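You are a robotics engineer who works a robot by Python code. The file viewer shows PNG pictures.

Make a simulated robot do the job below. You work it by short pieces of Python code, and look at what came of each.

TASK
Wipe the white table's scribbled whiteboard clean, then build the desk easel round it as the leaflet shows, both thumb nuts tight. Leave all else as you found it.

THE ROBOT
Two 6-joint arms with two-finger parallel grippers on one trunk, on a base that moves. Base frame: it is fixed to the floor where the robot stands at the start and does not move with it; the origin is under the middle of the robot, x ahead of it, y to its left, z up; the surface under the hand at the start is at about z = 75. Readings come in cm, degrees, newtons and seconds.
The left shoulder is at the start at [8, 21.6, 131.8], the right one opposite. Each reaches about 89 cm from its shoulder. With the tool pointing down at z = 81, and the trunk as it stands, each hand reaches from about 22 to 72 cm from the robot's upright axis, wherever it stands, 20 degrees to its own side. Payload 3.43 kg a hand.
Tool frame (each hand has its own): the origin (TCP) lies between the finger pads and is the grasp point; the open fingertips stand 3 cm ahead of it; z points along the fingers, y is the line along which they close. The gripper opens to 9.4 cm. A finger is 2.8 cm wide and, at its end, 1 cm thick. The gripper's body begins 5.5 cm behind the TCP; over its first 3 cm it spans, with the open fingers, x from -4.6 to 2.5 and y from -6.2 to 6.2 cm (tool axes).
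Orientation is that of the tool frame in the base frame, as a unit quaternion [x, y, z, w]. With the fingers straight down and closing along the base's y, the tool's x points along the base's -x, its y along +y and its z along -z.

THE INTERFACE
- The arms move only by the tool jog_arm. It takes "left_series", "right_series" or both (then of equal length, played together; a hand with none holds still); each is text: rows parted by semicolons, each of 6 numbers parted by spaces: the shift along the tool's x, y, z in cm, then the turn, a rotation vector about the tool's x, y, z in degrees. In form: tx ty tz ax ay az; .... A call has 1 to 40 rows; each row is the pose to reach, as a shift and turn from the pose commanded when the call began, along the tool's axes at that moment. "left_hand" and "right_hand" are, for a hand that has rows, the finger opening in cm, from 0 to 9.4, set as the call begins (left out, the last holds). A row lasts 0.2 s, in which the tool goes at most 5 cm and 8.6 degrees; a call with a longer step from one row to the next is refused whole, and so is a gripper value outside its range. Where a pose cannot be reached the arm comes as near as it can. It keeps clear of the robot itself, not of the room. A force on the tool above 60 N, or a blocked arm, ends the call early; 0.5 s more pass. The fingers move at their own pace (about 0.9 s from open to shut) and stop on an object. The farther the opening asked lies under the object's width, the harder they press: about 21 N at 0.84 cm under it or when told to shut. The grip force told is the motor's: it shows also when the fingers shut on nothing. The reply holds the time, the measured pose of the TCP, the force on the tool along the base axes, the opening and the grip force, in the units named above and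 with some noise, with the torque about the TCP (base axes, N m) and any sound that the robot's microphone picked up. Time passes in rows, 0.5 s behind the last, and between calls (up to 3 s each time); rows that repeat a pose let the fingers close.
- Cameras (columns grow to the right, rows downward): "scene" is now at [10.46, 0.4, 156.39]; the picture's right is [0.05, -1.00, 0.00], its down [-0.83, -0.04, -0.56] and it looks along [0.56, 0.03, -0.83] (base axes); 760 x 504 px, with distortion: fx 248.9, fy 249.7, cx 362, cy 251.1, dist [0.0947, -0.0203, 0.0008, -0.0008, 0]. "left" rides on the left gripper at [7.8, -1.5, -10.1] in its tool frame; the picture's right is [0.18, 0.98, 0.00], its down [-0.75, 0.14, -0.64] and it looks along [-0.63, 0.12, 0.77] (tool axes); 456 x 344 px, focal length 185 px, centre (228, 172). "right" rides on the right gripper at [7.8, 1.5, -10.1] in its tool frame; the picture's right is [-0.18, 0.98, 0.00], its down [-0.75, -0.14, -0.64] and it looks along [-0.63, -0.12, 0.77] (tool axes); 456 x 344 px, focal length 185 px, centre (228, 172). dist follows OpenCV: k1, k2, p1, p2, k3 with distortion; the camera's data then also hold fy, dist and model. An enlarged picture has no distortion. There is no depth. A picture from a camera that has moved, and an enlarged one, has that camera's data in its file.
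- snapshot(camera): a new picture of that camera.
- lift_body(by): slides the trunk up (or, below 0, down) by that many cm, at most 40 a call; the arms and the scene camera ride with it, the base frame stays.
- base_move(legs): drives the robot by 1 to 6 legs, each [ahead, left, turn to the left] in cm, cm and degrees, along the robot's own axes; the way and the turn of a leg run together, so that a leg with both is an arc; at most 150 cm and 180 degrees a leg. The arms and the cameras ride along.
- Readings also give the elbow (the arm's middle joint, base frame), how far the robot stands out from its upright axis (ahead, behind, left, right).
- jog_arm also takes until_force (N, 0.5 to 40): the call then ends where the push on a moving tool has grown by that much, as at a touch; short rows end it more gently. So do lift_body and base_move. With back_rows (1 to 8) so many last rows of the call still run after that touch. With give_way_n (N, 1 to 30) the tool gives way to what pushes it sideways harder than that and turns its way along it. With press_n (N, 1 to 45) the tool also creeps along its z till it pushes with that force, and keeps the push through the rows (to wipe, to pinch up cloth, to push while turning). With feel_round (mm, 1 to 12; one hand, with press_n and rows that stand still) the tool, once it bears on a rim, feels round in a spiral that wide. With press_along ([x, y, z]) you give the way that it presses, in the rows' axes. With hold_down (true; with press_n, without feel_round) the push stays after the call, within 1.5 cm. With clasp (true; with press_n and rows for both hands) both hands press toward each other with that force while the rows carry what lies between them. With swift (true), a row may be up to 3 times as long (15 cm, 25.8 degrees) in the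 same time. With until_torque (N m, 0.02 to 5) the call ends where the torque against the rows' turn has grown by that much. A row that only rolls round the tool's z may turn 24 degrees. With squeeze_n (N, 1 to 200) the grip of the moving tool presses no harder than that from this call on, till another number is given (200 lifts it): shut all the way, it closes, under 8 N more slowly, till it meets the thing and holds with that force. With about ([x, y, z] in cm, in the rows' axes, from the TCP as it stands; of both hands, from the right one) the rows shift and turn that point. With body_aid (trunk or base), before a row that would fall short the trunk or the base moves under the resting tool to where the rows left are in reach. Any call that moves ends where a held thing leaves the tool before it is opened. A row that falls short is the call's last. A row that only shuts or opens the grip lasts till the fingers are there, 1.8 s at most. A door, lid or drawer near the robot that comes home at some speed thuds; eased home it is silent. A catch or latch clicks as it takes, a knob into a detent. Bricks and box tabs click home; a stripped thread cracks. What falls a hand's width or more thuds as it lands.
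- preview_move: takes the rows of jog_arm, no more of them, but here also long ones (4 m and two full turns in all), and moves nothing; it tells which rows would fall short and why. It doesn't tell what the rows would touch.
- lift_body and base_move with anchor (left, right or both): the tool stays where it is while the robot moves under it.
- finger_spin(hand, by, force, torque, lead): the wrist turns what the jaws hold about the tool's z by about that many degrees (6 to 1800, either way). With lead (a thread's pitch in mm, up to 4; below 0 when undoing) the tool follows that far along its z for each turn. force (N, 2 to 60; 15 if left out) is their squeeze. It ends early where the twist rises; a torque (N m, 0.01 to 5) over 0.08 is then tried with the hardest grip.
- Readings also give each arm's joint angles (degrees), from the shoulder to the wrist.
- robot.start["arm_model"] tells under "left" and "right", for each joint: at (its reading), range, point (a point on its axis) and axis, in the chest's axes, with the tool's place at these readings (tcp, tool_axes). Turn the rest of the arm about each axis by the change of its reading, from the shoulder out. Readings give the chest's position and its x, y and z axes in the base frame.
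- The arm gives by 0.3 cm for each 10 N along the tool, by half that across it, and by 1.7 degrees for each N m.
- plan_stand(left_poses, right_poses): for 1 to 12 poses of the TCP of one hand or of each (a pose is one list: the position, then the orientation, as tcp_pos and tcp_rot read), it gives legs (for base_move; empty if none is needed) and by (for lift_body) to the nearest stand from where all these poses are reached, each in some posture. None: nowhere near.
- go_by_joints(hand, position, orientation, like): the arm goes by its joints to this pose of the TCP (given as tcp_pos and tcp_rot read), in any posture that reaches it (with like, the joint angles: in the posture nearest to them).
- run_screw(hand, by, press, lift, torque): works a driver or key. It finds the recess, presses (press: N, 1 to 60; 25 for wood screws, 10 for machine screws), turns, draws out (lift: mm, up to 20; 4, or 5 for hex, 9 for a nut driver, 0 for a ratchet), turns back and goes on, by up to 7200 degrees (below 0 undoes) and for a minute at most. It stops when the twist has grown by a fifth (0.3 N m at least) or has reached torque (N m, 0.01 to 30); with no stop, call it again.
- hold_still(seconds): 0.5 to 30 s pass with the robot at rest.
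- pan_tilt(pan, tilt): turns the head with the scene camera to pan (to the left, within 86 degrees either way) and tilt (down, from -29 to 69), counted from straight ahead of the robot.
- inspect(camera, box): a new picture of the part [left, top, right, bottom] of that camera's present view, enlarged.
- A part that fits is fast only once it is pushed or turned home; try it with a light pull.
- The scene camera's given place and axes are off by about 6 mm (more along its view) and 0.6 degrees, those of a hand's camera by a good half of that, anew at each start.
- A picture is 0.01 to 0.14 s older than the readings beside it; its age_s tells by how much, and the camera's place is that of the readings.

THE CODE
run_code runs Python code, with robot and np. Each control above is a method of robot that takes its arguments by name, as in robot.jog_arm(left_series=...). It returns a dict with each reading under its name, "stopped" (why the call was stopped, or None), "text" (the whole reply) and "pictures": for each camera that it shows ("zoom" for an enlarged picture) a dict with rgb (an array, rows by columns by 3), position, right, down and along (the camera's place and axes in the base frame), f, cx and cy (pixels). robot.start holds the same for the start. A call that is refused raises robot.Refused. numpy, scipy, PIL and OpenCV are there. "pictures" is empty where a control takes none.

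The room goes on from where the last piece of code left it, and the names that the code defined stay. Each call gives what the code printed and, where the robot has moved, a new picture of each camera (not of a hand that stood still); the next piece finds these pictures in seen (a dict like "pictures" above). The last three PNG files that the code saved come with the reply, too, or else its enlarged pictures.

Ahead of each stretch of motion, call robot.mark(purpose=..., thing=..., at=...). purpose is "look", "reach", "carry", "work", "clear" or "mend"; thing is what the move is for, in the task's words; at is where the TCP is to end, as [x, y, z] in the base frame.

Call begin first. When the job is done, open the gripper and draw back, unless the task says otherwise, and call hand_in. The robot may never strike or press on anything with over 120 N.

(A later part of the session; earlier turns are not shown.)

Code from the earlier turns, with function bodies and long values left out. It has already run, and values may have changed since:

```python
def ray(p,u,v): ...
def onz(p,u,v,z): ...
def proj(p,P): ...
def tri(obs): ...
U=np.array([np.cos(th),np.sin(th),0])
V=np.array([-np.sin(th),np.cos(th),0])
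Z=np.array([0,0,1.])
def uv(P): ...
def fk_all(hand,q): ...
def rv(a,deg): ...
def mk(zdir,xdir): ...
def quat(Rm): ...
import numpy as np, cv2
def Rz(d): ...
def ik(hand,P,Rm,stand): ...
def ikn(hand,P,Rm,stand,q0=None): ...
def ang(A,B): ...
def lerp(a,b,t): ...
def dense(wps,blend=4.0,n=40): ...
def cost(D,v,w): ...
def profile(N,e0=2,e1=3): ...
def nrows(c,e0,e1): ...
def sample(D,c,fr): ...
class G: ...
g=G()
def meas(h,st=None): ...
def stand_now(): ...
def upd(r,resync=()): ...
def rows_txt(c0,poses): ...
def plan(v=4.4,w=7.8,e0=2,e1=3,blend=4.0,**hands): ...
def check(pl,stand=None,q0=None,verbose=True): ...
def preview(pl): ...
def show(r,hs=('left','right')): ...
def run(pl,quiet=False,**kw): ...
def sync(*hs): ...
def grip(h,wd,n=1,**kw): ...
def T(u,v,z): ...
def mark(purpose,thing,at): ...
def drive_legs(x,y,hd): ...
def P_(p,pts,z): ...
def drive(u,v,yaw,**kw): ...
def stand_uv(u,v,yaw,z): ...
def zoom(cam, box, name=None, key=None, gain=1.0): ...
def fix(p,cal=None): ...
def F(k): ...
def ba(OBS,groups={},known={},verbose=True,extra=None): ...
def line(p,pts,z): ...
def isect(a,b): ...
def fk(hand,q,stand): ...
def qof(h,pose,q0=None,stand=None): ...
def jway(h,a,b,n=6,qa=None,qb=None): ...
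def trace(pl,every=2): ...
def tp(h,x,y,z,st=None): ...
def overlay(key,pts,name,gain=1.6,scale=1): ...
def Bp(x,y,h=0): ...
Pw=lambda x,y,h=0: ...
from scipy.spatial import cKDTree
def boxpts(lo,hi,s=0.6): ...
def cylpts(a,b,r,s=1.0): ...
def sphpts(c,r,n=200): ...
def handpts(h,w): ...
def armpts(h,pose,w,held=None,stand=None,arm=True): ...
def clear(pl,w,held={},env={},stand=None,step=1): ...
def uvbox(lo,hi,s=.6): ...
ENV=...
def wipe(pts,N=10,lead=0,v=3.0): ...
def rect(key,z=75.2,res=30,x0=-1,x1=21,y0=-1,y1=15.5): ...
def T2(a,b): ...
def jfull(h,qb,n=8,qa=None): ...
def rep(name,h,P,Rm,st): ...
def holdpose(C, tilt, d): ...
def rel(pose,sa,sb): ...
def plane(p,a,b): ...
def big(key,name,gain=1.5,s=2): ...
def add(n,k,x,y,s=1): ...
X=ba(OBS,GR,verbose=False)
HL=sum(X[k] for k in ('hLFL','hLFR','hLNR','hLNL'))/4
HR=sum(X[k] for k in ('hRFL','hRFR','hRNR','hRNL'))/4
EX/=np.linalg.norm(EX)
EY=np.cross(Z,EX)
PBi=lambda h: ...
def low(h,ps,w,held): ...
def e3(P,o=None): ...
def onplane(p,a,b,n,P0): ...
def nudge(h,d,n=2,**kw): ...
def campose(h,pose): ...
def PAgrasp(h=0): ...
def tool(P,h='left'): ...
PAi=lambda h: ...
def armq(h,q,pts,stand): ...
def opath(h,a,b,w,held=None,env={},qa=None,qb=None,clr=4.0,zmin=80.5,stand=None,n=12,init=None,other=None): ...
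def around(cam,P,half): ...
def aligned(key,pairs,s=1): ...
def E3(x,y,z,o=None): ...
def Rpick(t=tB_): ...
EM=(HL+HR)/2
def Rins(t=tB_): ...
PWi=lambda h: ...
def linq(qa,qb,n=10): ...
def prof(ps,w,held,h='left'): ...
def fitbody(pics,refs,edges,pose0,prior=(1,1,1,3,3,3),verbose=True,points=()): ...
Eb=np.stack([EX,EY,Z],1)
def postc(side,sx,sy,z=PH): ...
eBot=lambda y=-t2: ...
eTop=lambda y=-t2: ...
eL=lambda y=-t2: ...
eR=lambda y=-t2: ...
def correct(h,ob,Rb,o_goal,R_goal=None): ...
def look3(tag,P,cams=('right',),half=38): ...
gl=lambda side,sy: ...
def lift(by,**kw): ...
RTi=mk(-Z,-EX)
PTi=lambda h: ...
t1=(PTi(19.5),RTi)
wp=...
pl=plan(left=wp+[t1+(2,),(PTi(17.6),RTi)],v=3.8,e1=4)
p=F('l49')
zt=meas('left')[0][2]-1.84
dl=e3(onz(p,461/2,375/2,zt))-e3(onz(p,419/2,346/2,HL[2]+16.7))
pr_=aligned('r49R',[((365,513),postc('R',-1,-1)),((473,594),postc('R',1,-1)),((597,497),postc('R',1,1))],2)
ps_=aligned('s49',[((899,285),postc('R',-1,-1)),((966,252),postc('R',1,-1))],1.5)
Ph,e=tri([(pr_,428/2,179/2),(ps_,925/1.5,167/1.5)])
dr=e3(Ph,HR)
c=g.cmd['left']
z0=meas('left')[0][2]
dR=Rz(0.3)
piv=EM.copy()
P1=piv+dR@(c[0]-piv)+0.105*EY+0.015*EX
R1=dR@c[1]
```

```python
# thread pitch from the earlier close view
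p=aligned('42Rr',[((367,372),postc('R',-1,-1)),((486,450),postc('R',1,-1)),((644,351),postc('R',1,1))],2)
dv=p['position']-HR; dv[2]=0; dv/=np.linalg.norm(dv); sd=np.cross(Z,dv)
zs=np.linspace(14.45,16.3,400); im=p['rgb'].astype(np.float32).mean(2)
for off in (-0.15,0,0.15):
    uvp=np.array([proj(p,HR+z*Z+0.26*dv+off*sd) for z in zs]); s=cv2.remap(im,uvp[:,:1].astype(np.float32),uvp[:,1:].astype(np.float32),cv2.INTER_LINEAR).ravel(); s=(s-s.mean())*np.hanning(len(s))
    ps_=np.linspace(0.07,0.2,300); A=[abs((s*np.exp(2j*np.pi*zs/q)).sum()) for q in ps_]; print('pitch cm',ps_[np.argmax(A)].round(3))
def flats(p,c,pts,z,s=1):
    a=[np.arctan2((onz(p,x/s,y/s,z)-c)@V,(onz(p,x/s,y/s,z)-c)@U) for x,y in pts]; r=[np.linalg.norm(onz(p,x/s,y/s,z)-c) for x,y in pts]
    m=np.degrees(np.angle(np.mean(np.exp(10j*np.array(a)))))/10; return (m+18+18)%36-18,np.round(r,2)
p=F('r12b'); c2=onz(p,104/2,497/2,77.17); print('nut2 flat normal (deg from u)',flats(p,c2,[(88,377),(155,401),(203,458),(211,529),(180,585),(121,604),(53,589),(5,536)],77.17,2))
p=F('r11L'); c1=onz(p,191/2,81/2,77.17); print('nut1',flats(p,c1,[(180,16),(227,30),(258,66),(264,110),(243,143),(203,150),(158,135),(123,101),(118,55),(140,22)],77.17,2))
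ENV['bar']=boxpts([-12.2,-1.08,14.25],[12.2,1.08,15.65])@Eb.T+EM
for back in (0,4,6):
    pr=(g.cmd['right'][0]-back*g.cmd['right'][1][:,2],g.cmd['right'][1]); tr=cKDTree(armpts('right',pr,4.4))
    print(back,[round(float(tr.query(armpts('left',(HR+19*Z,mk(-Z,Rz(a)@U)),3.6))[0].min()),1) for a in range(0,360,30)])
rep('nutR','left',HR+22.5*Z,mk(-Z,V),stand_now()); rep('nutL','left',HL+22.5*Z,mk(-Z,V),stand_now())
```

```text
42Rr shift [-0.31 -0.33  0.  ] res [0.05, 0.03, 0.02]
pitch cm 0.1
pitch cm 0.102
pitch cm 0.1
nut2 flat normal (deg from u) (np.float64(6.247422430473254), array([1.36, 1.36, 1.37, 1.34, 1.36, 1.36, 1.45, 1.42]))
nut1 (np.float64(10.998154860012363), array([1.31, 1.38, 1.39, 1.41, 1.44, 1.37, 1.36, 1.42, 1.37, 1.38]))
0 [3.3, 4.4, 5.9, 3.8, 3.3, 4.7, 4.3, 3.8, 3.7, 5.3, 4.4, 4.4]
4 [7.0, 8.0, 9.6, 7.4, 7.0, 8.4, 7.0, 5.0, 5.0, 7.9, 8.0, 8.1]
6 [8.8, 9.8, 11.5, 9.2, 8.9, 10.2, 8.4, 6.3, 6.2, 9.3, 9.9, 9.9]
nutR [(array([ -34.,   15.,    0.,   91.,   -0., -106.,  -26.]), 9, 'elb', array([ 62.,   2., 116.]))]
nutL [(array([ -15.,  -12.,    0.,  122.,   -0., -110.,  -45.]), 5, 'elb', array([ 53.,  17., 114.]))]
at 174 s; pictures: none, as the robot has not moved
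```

```python
OB={k:ENV[k] for k in ('postA','postB','leaflet','panel','wall','bar')}
def goto_tray(P,Rm,w,drop,thing,hover=3.3,qb=(10,45,0,50,0,-95,-70),rise=4.5):
    c=g.cmd['left']; up=(c[0]+rise*Z,c[1]); pre=(P+(drop+hover)*Z,Rm)
    wp=opath('left',up,pre,w,None,OB,qb=list(qb),clr=4.0,zmin=82,other=armpts('right',g.cmd['right'],4.4),init=[10,-10,15,0,0,0]+[0]*6)
    pl=plan(left=[up+(2.5,)]+wp+[pre],e1=3,v=4.0)
    check(pl); trace(pl); clear(pl,{'left':w,'right':4.4},{},ENV); preview(pl)
    sn=stand_now(); lo=sn[:3]+(sn[3]-drop,)
    for dz in (drop*.33,drop*.66,drop,drop+hover): clear({'left':[(pre[0]-dz*Z,Rm)]},{'left':w},{},{k:OB[k] for k in OB},stand=sn[:3]+(sn[3]-min(dz,drop),))
    rep('grasp','left',P,Rm,lo)
    return pl
Rn2=mk(-Z,Rz(6.2)@V); Pn2=X['nut2'].copy(); Pn2[2]=78.92
pl=goto_tray(Pn2,Rn2,4.0,20,'thumb nut')
```

```text
opath cost 63 [ 5. -4. 12.  0. -9. -5.  0. -0.  1.  0. -0. -0.]
left 13 rows; margin 4.1 at row 4; jump 9.7; elbow z min 113.8; end q [ 11.  42.   0.  50.   0. -91. -65.]
left (76,-13,97) (79,-12,101) (87,-10,102) (95,-9,102) (102,-7,102) (109,-6,102) (112,-5,102)
clearance {'left z': (94.11, 0), 'left leaflet': (5.32, 5), 'left wall': (6.86, 12), 'left postB': (5.19, 0), 'left panel': (2.43, 0), 'left bar': (0.84, 0)}
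every row is in reach
clearance {'left z': (92.62, 0), 'left leaflet': (9.7, 0), 'left wall': (6.86, 0)}
clearance {'left z': (86.02, 0), 'left wall': (6.86, 0)}
clearance {'left z': (79.22, 0), 'left postB': (9.95, 0), 'left wall': (6.86, 0), 'left bar': (9.63, 0)}
clearance {'left z': (75.92, 0), 'left leaflet': (9.99, 0), 'left wall': (6.86, 0)}
grasp [(array([ 11.,  43.,   0.,  41.,  -0., -84., -65.]), 28, 'elb', array([ 82.,   5., 106.]))]
at 174 s; pictures: scene
```

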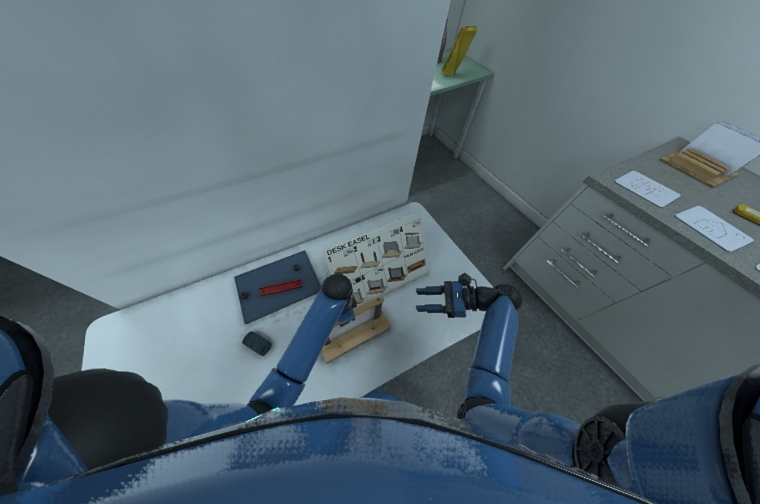

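```python
c=g.cmd['left']
mark('clear','top bar',c[0]+4.5*Z)
pl['left']=[c]*3+pl['left']
mark('reach','thumb nut',Pn2)
r=run(pl,left_hand=4.0)
r=lift(-20)
zoom('left',[175,85,295,175],None,'l51'); big('l51','a1.png',2.2)
```

```text
t=178.0 stopped: None
  left uv [111.98  -4.89 102.07] err [ 0.02  0.14 -0.15] 0.47 deg F [0.7 0.  0.2] T [ 0.01 -0.01 -0.02] w 4.0 gf 0.2
  > left joints allow a turn about the tool's z of: [100.0, -230.0]
t=181.0 stopped: None
  left uv [111.95  -4.83  82.29] err [0. 0. 0.] 0.00 deg F [-0.4  0.1 -0.5] T [-0.03 -0.01 -0.01] w 4.0 gf 0.2
  right uv [ 66.37 -37.17  82.94] err [0. 0. 0.] 0.00 deg F [-0.1  0.  -0.3] T [-0.01  0.01  0.  ] w 4.45 gf 0.0
(37.76, -8.86, np.float64(-41.209102196609756), 130.25)
at 181 s; pictures: scene, right, left, a1.png
```

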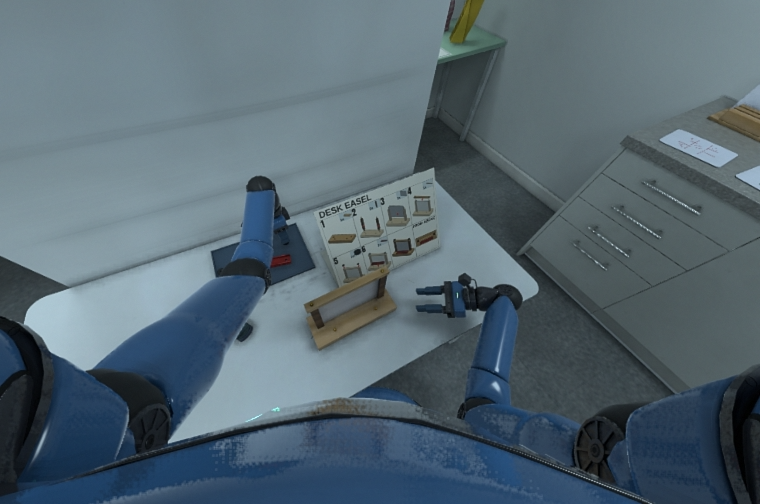

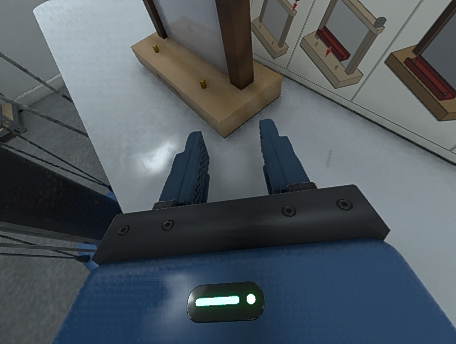

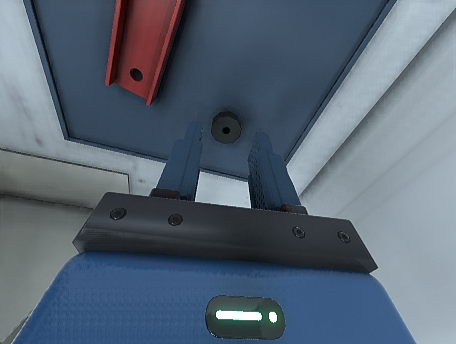

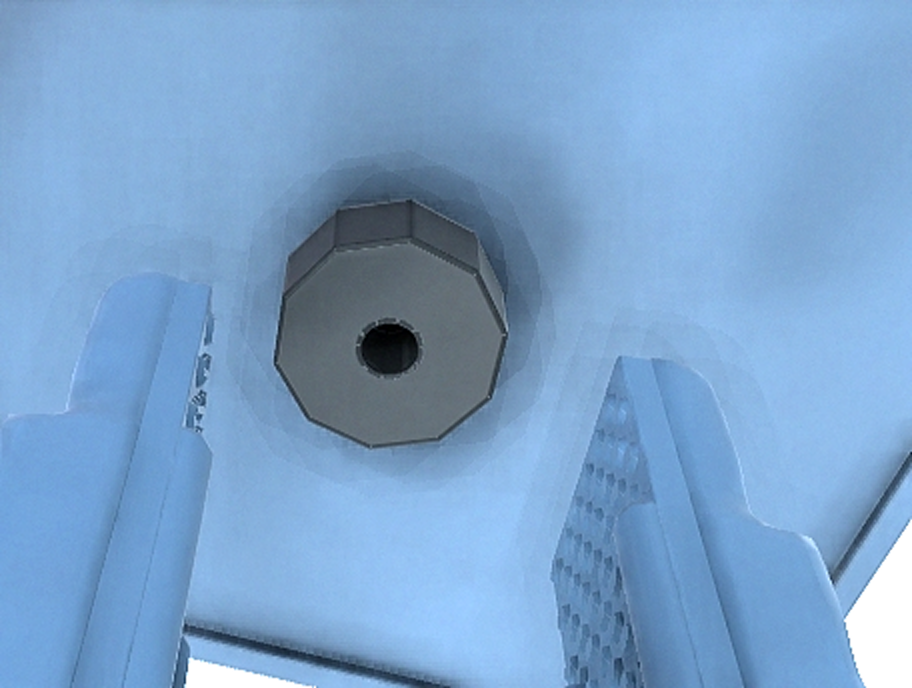

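```python
p=F('l51'); Pm,Rm=meas('left')
fc=[tool(onplane(p,a/2,b/2,Rm[:,2],tp('left',0,0,3))) for a,b in [(211,285),(619,356),(552,572)]]; print('finger corners',fc)
cn=onz(p,389/2,348/2,77.17); print('nut',tool(cn),uv(cn))
vs=[(338,247),(411,239),(477,272),(507,335),(491,398),(440,440),(372,448),(306,419),(275,363),(283,298)]
print(flats(p,cn,vs,77.17,2), 'centroid',tool(np.mean([onz(p,a/2,b/2,77.17) for a,b in vs],0)))
# height from the near vertical edges
for (a,b),(a2,b2) in [((338,247),(339,209)),((411,239),(411,200))]:
    Pt=onz(p,a/2,b/2,77.17); Pb=onplane(p,a2/2,b2/2,Rm[:,0],Pt); print('height',Pt[2]-Pb[2])
```

```text
finger corners [array([ 1.19, -2.07,  3.  ]), array([1.17, 2.14, 3.  ]), array([-1.63,  2.15,  3.  ])]
nut [-0.25 -0.03  5.12] [111.93  -5.11  77.17]
(np.float64(6.493682796094248), array([1.38, 1.38, 1.4 , 1.41, 1.41, 1.41, 1.4 , 1.42, 1.39, 1.39])) centroid [-0.26 -0.01  5.12]
height 1.080604597242413
height 1.133182272379159
at 181 s; pictures: none, as the robot has not moved
```

```python
BIAS=np.array([-0.16,0.05,0])      # where the left camera sees the tool's axis
c=g.cmd['left']; d=tool(cn)-BIAS; P1=c[0]+c[1]@np.array([d[0],d[1],0]); P1[2]=78.92
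r=run(plan(left=[(P1+2.0*Z,c[1],1),(P1,c[1])],v=1.6,e0=1,e1=2))
r=grip('left',0); GN=meas('left')
zoom('left',[175,105,295,195],None,'l52'); big('l52','a1.png',2.4)
assert 2.4<r['left_width']<2.9
mark('carry','thumb nut',HR+20*Z)
r=lift(20)
zoom('left',[175,105,295,195],None,'l53'); big('l53','a2.png',2.4)
```

```text
t=182.0 stopped: None
  left uv [111.88  -5.04  78.81] err [-0.03 -0.11 -0.11] 0.00 deg F [ 0.1 -0.4 -0.5] T [ 0.01 -0.02 -0.01] w 4.0 gf 0.1
  > left joints allow a turn about the tool's z of: [100.0, -230.0]
t=183.0 stopped: None
  left uv [111.86  -5.04  78.8 ] err [-0.05 -0.11 -0.12] 0.16 deg F [-0.2  1.   0.1] T [ 0.   -0.02  0.02] w 2.69 gf 21.2
  > left joints allow a turn about the tool's z of: [100.0, -230.0]
t=186.0 stopped: None
  left uv [111.87  -5.01  98.62] err [0. 0. 0.] 0.00 deg F [ 0.1 -0.7  0.1] T [-0.03  0.02  0.01] w 2.69 gf 20.8
  right uv [ 66.45 -37.14 102.66] err [0. 0. 0.] 0.00 deg F [ 0.1 -0.6 -0.2] T [-0.02  0.02  0.02] w 4.45 gf 0.1
(37.67, -8.68, np.float64(-41.209102196609756), 150.09)
at 186 s; pictures: scene, right, left, a1.png, a2.png
```

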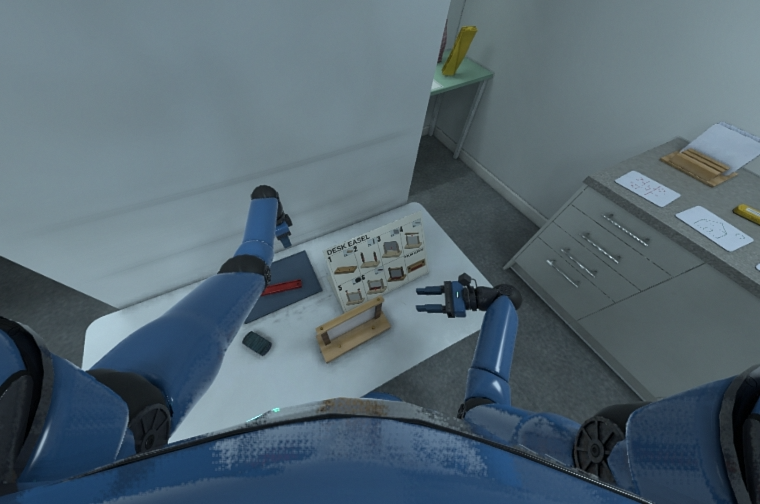

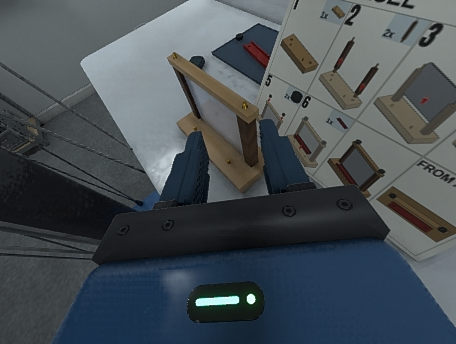

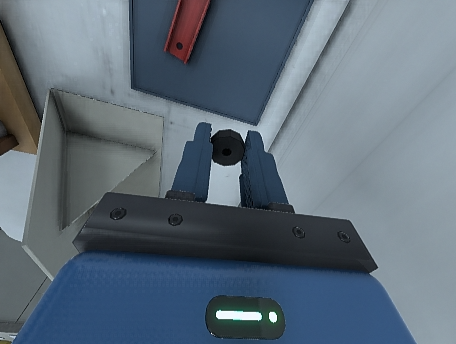

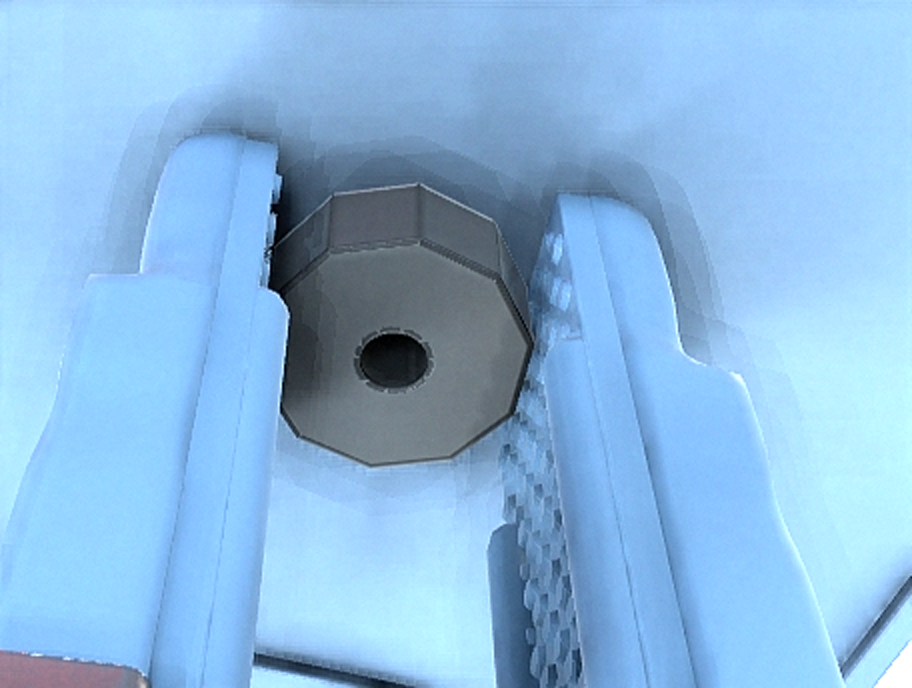

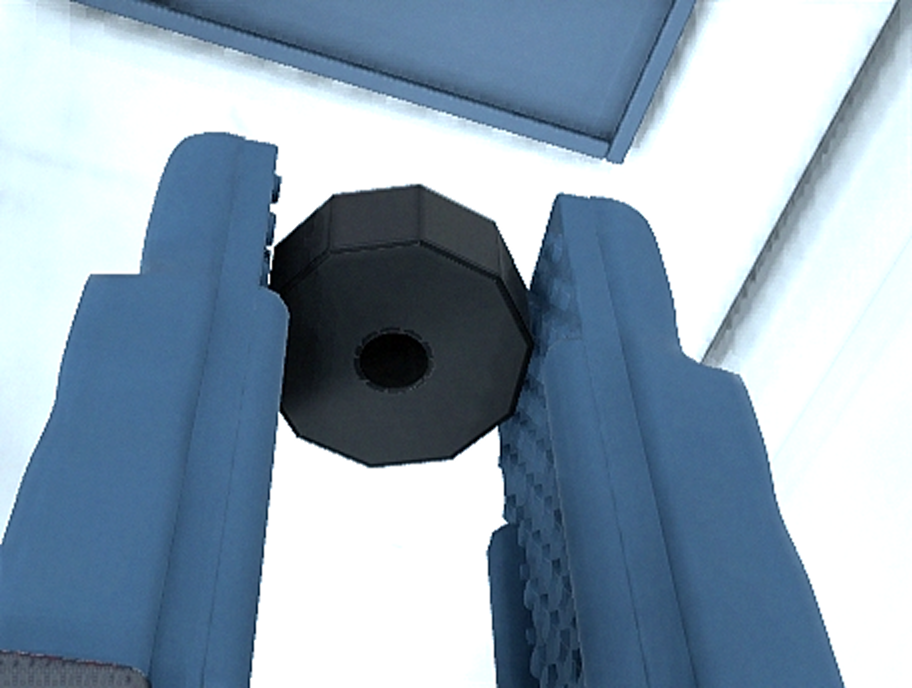

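```python
p=F('l53'); Pm,Rm=meas('left'); NZ=GN[0][2]-77.17+0.03
nut_t=tool(onplane(p,394/2,361/2,Rm[:,2],tp('left',0,0,NZ))); print('nut top centre in tool (camera frame)',nut_t)
nutT=cylpts([0,0,1.65],[0,0,3.25],1.4,.5)
STUD=16.7
RnR=mk(-Z,Rz(0)@(-(0.58*U+0.82*V))); tipR=HR+STUD*Z
c=g.cmd['left']; t1=(tipR+(3.25+4.0)*Z,RnR); tgt=(tipR+(3.25+3.0)*Z,RnR)
wp=opath('left',c,t1,2.7,nutT,OB,qb=[-34,15,0,91,0,-106,119],clr=4.0,zmin=82,other=armpts('right',g.cmd['right'],4.4),init=[12,-12,18,0,0,0]+[0]*6)
pl=plan(left=wp+[tgt],v=4.0,e1=4)
check(pl); trace(pl); clear(pl,{'left':2.7,'right':4.4},{'left':nutT},ENV); preview(pl)
```

```text
nut top centre in tool (camera frame) [-0.38  0.21  1.66]
opath cost 196 [  7. -13.  24.   0. -13.  -7.   1.  -1.   2.  -1.  -2.  -1.]
left 21 rows; margin 4.9 at row 12; jump 11.1; elbow z min 115.7; end q [ -34.   15.    0.   92.    0. -107.  119.]
left (111,-5,99) (108,-6,99) (104,-6,100) (99,-8,101) (95,-10,101) (91,-12,101) (87,-16,102) (84,-19,102) (80,-23,102) (77,-25,102) (76,-26,101)
clearance {'hands': (7.34, 20), 'left z': (95.41, 0), 'left leaflet': (3.16, 9), 'left wall': (7.37, 0), 'left postA': (2.91, 19), 'left panel': (5.56, 20), 'left bar': (4.05, 20)}
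every row is in reach
at 186 s; pictures: scene
```

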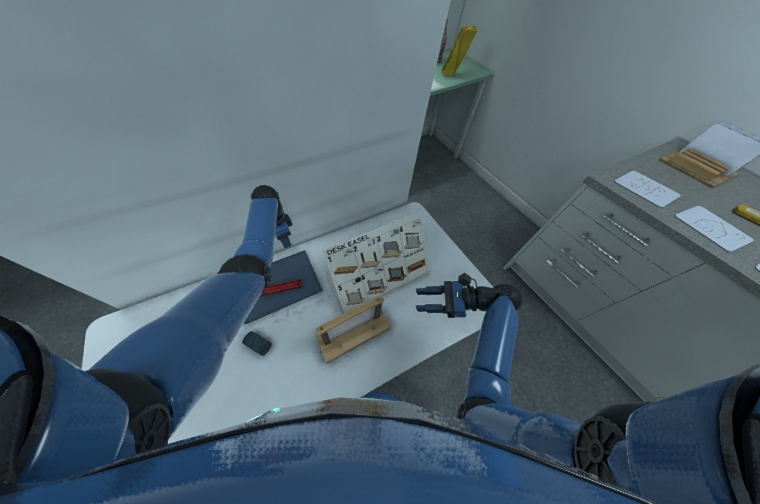

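```python
fc=[tool(onplane(p,a/2,b/2,Rm[:,2],tp('left',0,0,3))) for a,b in [(277,146),(558,194),(499,447)]]; print(fc)
print('nut rel. fingers x',nut_t[0]-(fc[1][0]+fc[2][0])/2,'y',nut_t[1]-(fc[0][1]+fc[1][1])/2)
mark('carry','thumb nut',tipR+3.25*Z)
r=run(pl)
zoom('left',[175,75,295,185],None,'l54'); big('l54','a1.png',2.0)
zoom('right',around('right',tipR+1.5*Z,38),None,'r54'); big('r54','a2.png',1.9)
zoom('scene',around('scene',tipR+2*Z,25),None,'s54',1.4); big('s54','a3.png',1.7,1)
```

```text
[array([ 1.09, -1.27,  3.  ]), array([1.1 , 1.68, 3.  ]), array([-2.25,  1.82,  3.  ])]
nut rel. fingers x 0.19736744933898304 y 0.010076388032837974
t=190.8 stopped: None
  left uv [ 75.7  -26.15 101.43] err [-0.02 -0.01  0.21] 0.26 deg F [0.6 0.7 0. ] T [-0.01 -0.03  0.01] w 2.69 gf 21.0
  > left joints allow a turn about the tool's z of: [290.0, -50.0]
at 191 s; pictures: scene, left, a1.png, a2.png, a3.png
```

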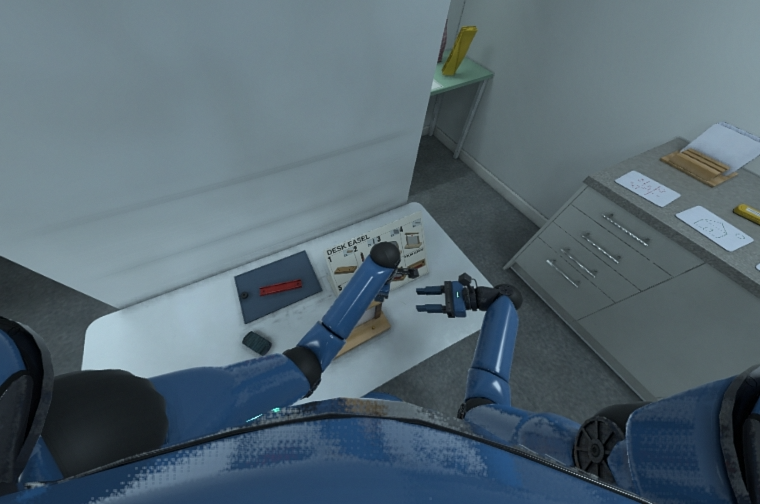

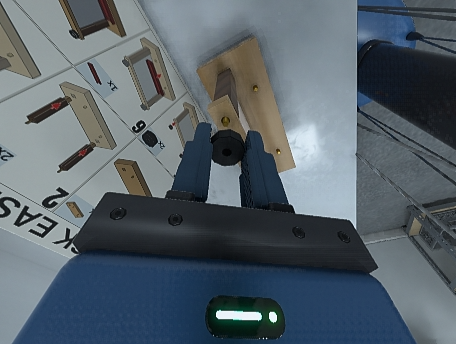

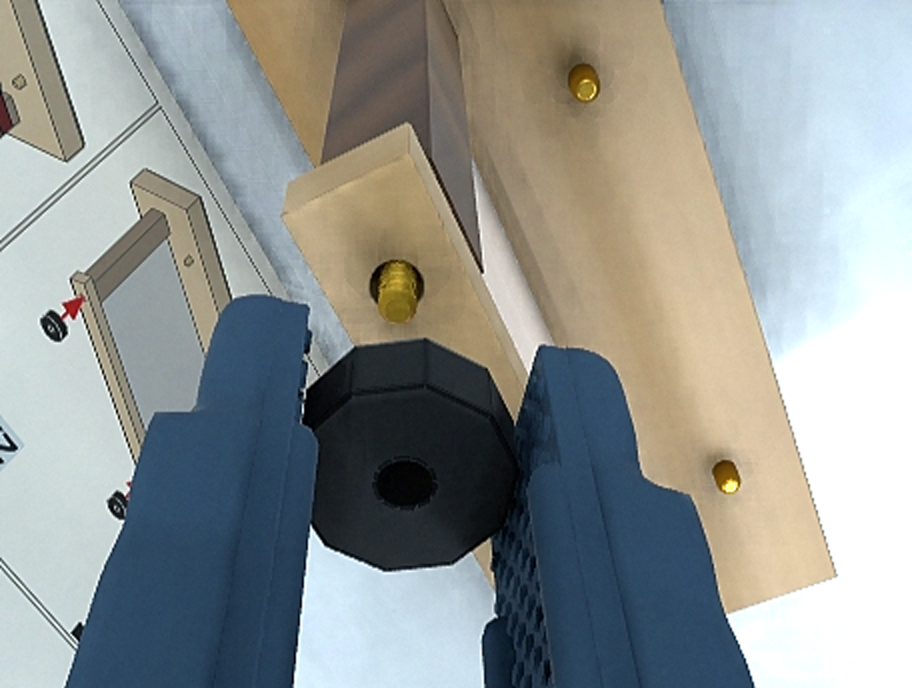

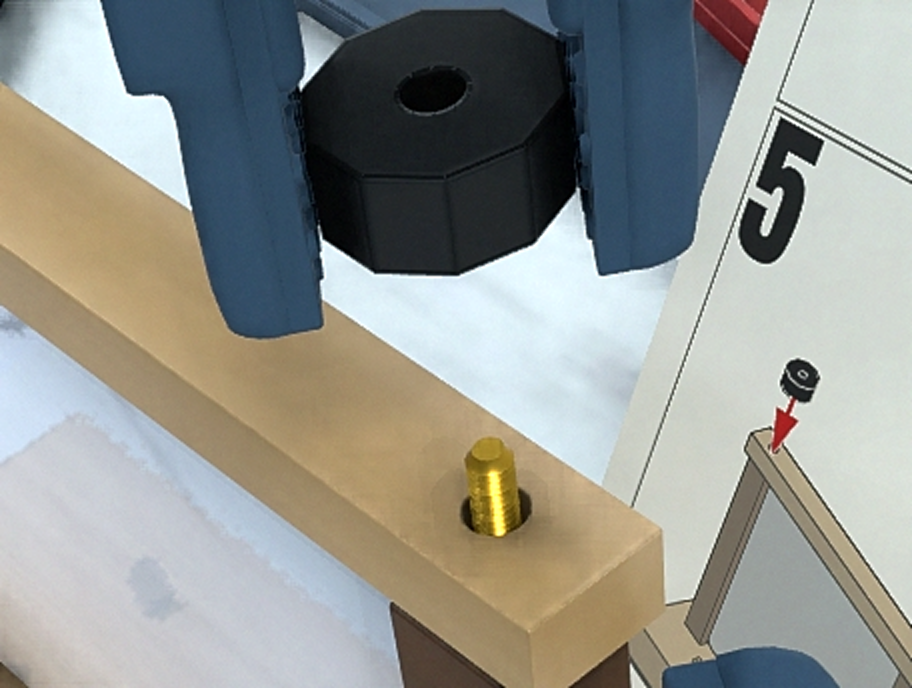

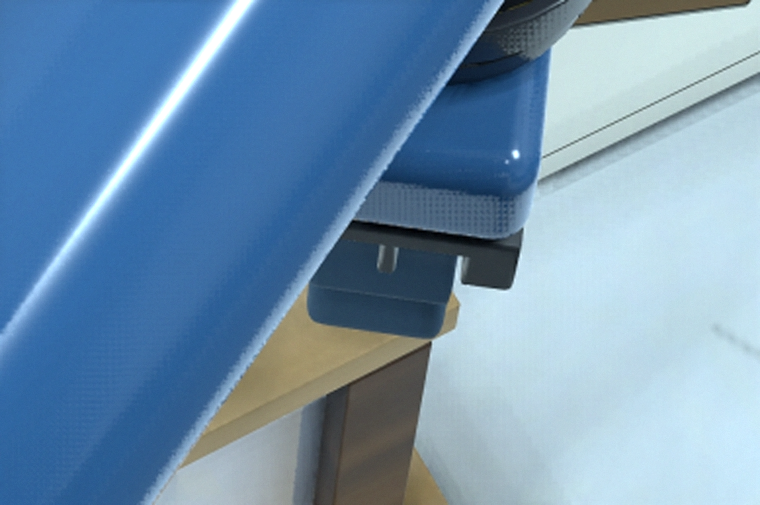

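```python
print(uv(meas('left')[0]), uv(g.cmd['left'][0]), meas('left')[1].round(3))
tip=HR+STUD*Z
print(uv(tip))
zoom('left',around('left',tip+1.5*Z,60),'/tmp/l55.png','l55',1.3)
zoom('right',around('right',tip+2.2*Z,55),'/tmp/r55.png','r55',1.3)
for k in ('l55','r55'):
    p=F(k); print(k,p['rgb'].shape,p['f'],uv(p['position']),proj(p,tip),proj(p,tp('left',0,0,1.65)),proj(p,tp('left',0,0,3.2)))
```

```text
[ 75.7  -26.15 101.43] [ 75.72 -26.14 101.22] [[-0.73 -0.68  0.  ]
 [-0.68  0.73 -0.  ]
 [-0.   -0.   -1.  ]]
[ 75.72 -26.14  94.97]
l55 (344, 456, 3) 702.1 [ 72.21 -33.13 111.51] [230.19 143.76] [227.51 249.83] [228.35 210.  ]
r55 (344, 456, 3) 765.8 [ 63.53 -43.35 113.69] [234.56 228.51] [217.78  97.43] [223.96 144.78]
at 191 s; pictures: l55.png, r55.png
```

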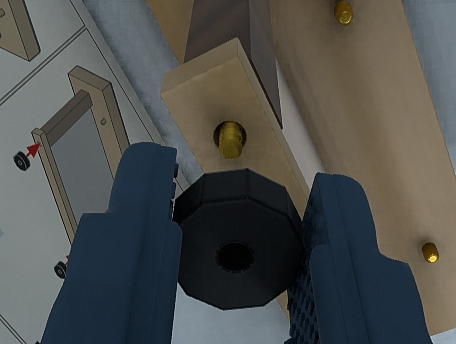

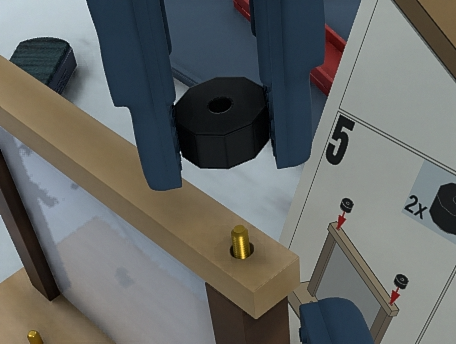

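```python
zoom('left',around('left',tip+3.3*Z,38),None,'l56')
zoom('right',around('right',tip+2.4*Z,42),None,'r56')
big('l56','/tmp/l56.png',2.0,3); big('r56','/tmp/r56.png',1.6,3)
for k in ('l56','r56'):
    p=F(k); print(k,p['f'],proj(p,tip)*3,proj(p,tp('left',0,0,1.65))*3)
```

```text
l56 1108.6 [694.37 193.22] [681.67 695.66]
r56 1003.1 [709.68 754.13] [643.75 239.04]
at 191 s; pictures: l56.png, r56.png
```

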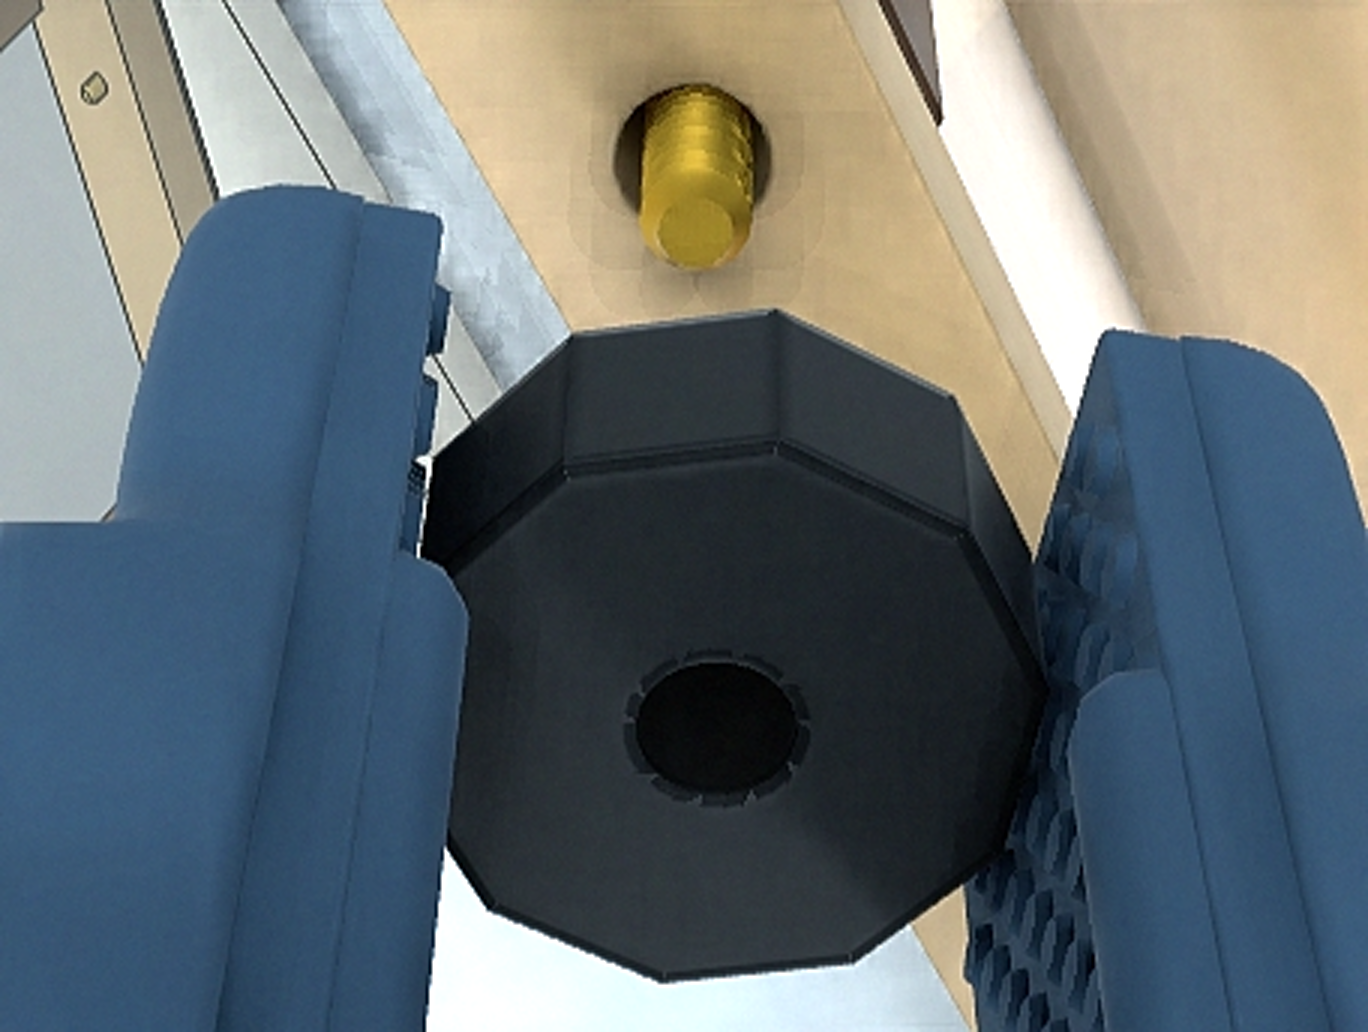

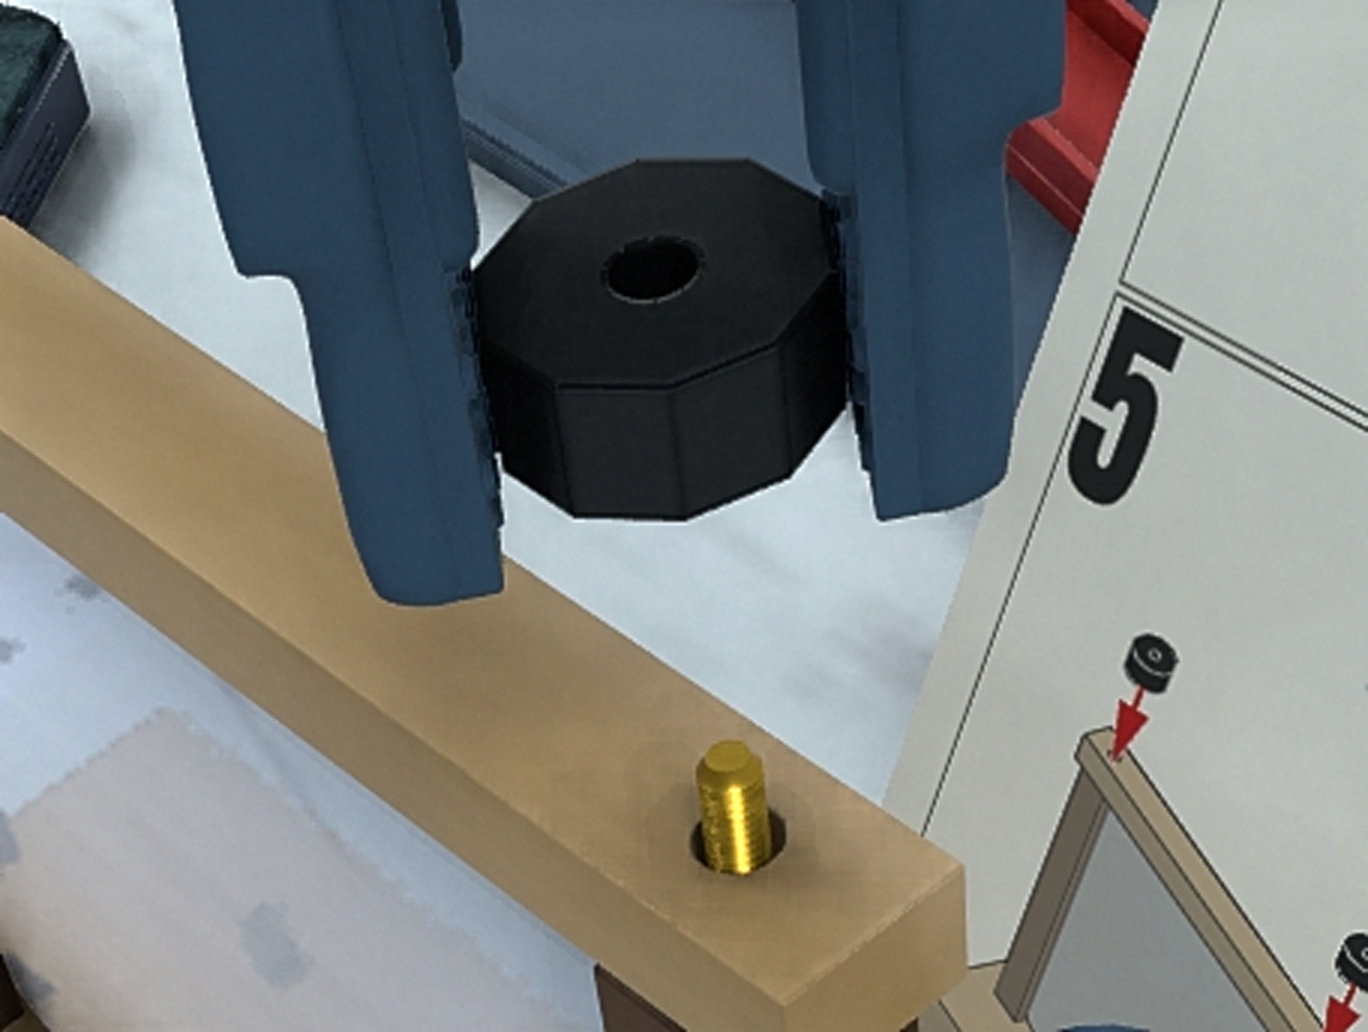

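```python
pl_,pr_=F('l56'),F('r56')
S_,r1=tri([(pl_,696/3,234/3),(pr_,730/3,755/3)]); N_,r2=tri([(pl_,716/3,728/3),(pr_,653/3,269/3)])
print(uv(S_),r1,uv(N_),r2,'d',uv(S_)-uv(N_))
zt=tip[2]; zn=tp('left',0,0,1.65)[2]
for nm,p,a,b in (('l',pl_,(696,234),(716,728)),('r',pr_,(730,755),(653,269))):
    for dz in (-0.15,0,0.15):
        s=onz(p,a[0]/3,a[1]/3,zt); n=onz(p,b[0]/3,b[1]/3,zn+dz)
        print(nm,dz,uv(s),uv(n),(uv(s)-uv(n))[:2], 'nut in tool',tool(n))
# size check: nut width between flats
for a,b in (((566,472),(853,962)),((778,448),(665,980)),((962,533),(492,908))):
    print(np.linalg.norm(onz(pl_,a[0]/3,a[1]/3,zn)-onz(pl_,b[0]/3,b[1]/3,zn)), np.array(a)/2+np.array(b)/2)
```

```text
[ 75.98 -25.87  94.62] [0.13, 0.13] [ 75.88 -25.75  99.29] [0.14, 0.14] d [ 0.1  -0.12 -4.67]
l -0.15 [ 75.82 -25.93  94.97] [ 75.69 -25.85  99.63] [ 0.12 -0.08] nut in tool [-0.23  0.19  1.8 ]
l 0 [ 75.82 -25.93  94.97] [ 75.65 -25.94  99.78] [0.17 0.02] nut in tool [-0.13  0.17  1.65]
l 0.15 [ 75.82 -25.93  94.97] [ 75.6  -26.03  99.93] [0.21 0.11] nut in tool [-0.03  0.15  1.5 ]
r -0.15 [ 75.83 -26.29  94.97] [ 75.66 -26.29  99.63] [0.17 0.  ] nut in tool [ 0.14 -0.04  1.8 ]
r 0 [ 75.83 -26.29  94.97] [ 75.53 -26.47  99.78] [0.3  0.19] nut in tool [ 0.36 -0.04  1.65]
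r 0.15 [ 75.83 -26.29  94.97] [ 75.4  -26.65  99.93] [0.43 0.37] nut in tool [ 0.59 -0.04  1.5 ]
2.7650655915945994 [709.5 717. ]
2.7474736931632227 [721.5 714. ]
2.7637617231770664 [727.  720.5]
at 191 s; pictures: none, as the robot has not moved
```

```python
c=g.cmd['left']; d=0.13*U-0.07*V
zs=[-0.5,-1.2,-1.9,-2.35,-2.6]+[-2.6-0.1*k for k in range(1,12)]
ps=[(c[0]+d*min(1,(i+1)/3)+z*Z,c[1]) for i,z in enumerate(zs)]
mark('carry','thumb nut onto the right stud',ps[-4][0])
r=run({'left':ps},until_force=3)
print(r['text'][:900])
print(uv(meas('left')[0]),uv(g.cmd['left'][0]))
zoom('left',around('left',tp('left',0,0,2.5),50),None,'l57'); zoom('right',around('right',tip+0.3*Z,35),None,'r57')
big('l57','/tmp/l57.png',1.8,2); big('r57','/tmp/r57.png',1.6,2)
```

```text
t=194.5 stopped: None
  left uv [ 75.86 -26.11  97.51] err [ 0.02  0.1  -0.01] 0.26 deg F [ 0.1 -0.8  1.1] T [0.   0.01 0.02] w 2.69 gf 20.6
  > left joints allow a turn about the tool's z of: [290.0, -50.0]
time: 194.5
left_tcp_pos: [69.13, -40.71, 97.51]
left_tcp_rot: [-0.368, 0.93, -0.001, 0.002]
left_ft_force: [0.1, -0.8, 1.1]
left_torque: [0.0, 0.01, 0.02]
left_width: 2.69
left_grip_force: 20.6
left_joint angles: [-34.5, 14.2, 0.0, 86.5, -0.4, -100.6, 118.8]
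left_elbow: [60.87, -9.79, 116.05]
right_tcp_pos: [57.73, -49.64, 102.9]
right_tcp_rot: [0.766, 0.312, 0.52, -0.213]
right_ft_force: [0.6, -0.6, 0.2]
right_torque: [0.02, 0.04, 0.0]
right_width: 4.45
right_grip_force: 0.1
right_joint angles: [24.9, 0.5, 0.0, 90.0, 67.1, -109.2, 82.6]
right_elbow: [31.03, -34.22, 113.89]
left joints allow a turn about the tool's z of: [290.0, -50.0]
trunk travel left (down, up): [-83.3, 0.7]
robot x, y, heading: [38.21, -8.83, -41.1]
stands out: [49.9, 37.1, 37.7, 42.1]
chest position: [37.64, -8.66, 150.09]
chest axes: [[0.7524, -0.6588, -0.0001], [0.6588, 0.7524, 0.0], [0.0001, -0.0001, 1.0]]
head 
[ 75.86 -26.11  97.51] [ 75.85 -26.21  97.52]
at 194 s; pictures: scene, left, l57.png, r57.png
```

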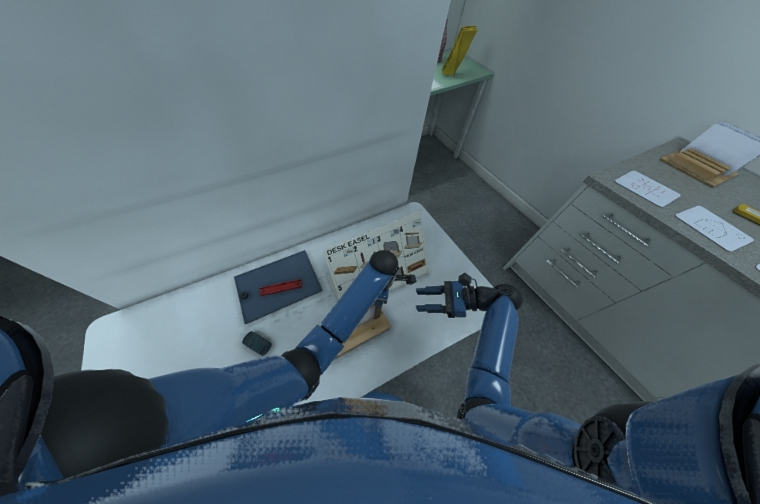

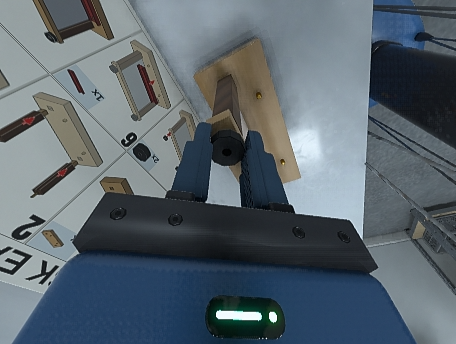

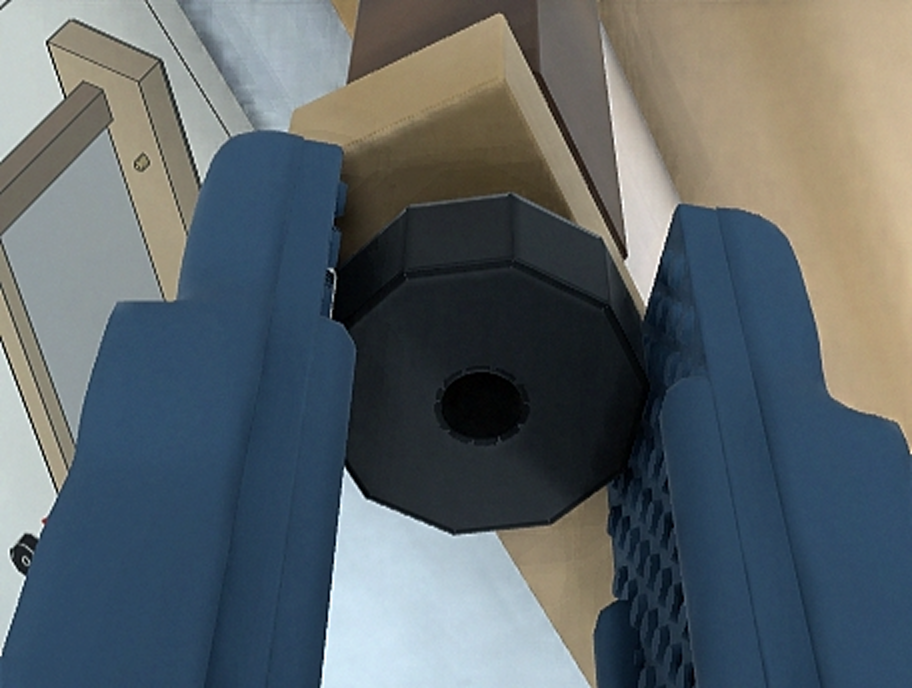

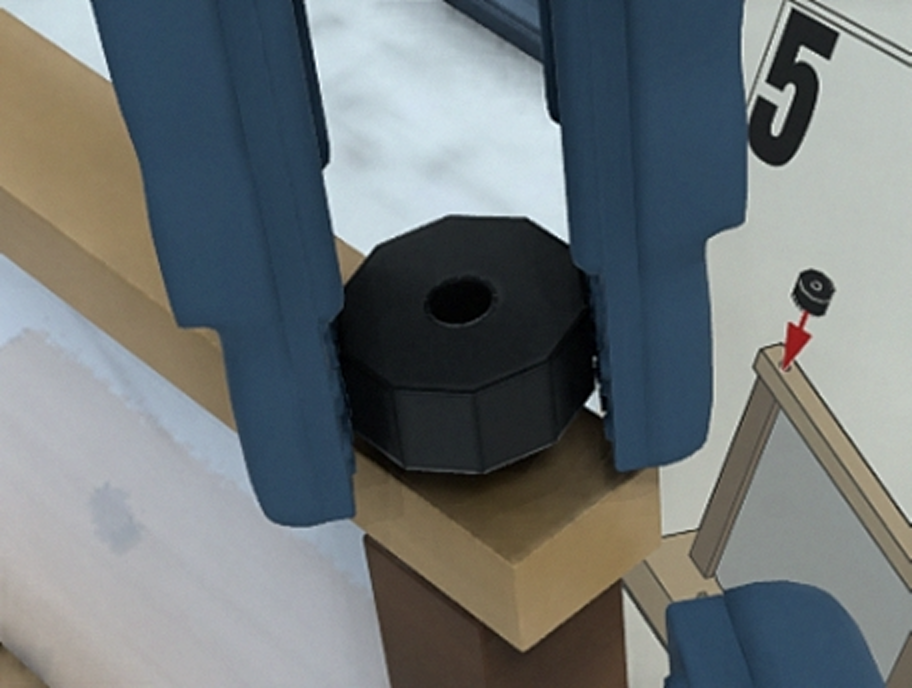

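```python
c=g.cmd['left']
ps=[(c[0]-0.08*k*Z,c[1]) for k in range(1,9)]
mark('carry','thumb nut onto the right stud',ps[3][0])
r=run({'left':ps},until_force=3)
print(uv(meas('left')[0]),uv(g.cmd['left'][0]))
zoom('right',around('right',tip+0.3*Z,35),None,'r58')
big('r58','/tmp/r58.png',1.6,2)
```

```text
t=195.6 stopped: stopped in row 3 (left hand): the force on the tool changed by as much as was asked; the commanded pose now lies on the row's line, as far along as the tool got
  left uv [ 75.87 -26.13  97.51] err [0. 0. 0.] 0.00 deg F [0.2 0.3 1.7] T [0.03 0.02 0.01] w 2.69 gf 21.1
  > left joints allow a turn about the tool's z of: [290.0, -50.0]
  > stopped in row 3 (left hand): the force on the tool changed by as much as was asked; the commanded pose now lies on the row's line, as far along as the tool got
[ 75.87 -26.13  97.51] [ 75.87 -26.13  97.51]
at 196 s; pictures: scene, r58.png
```

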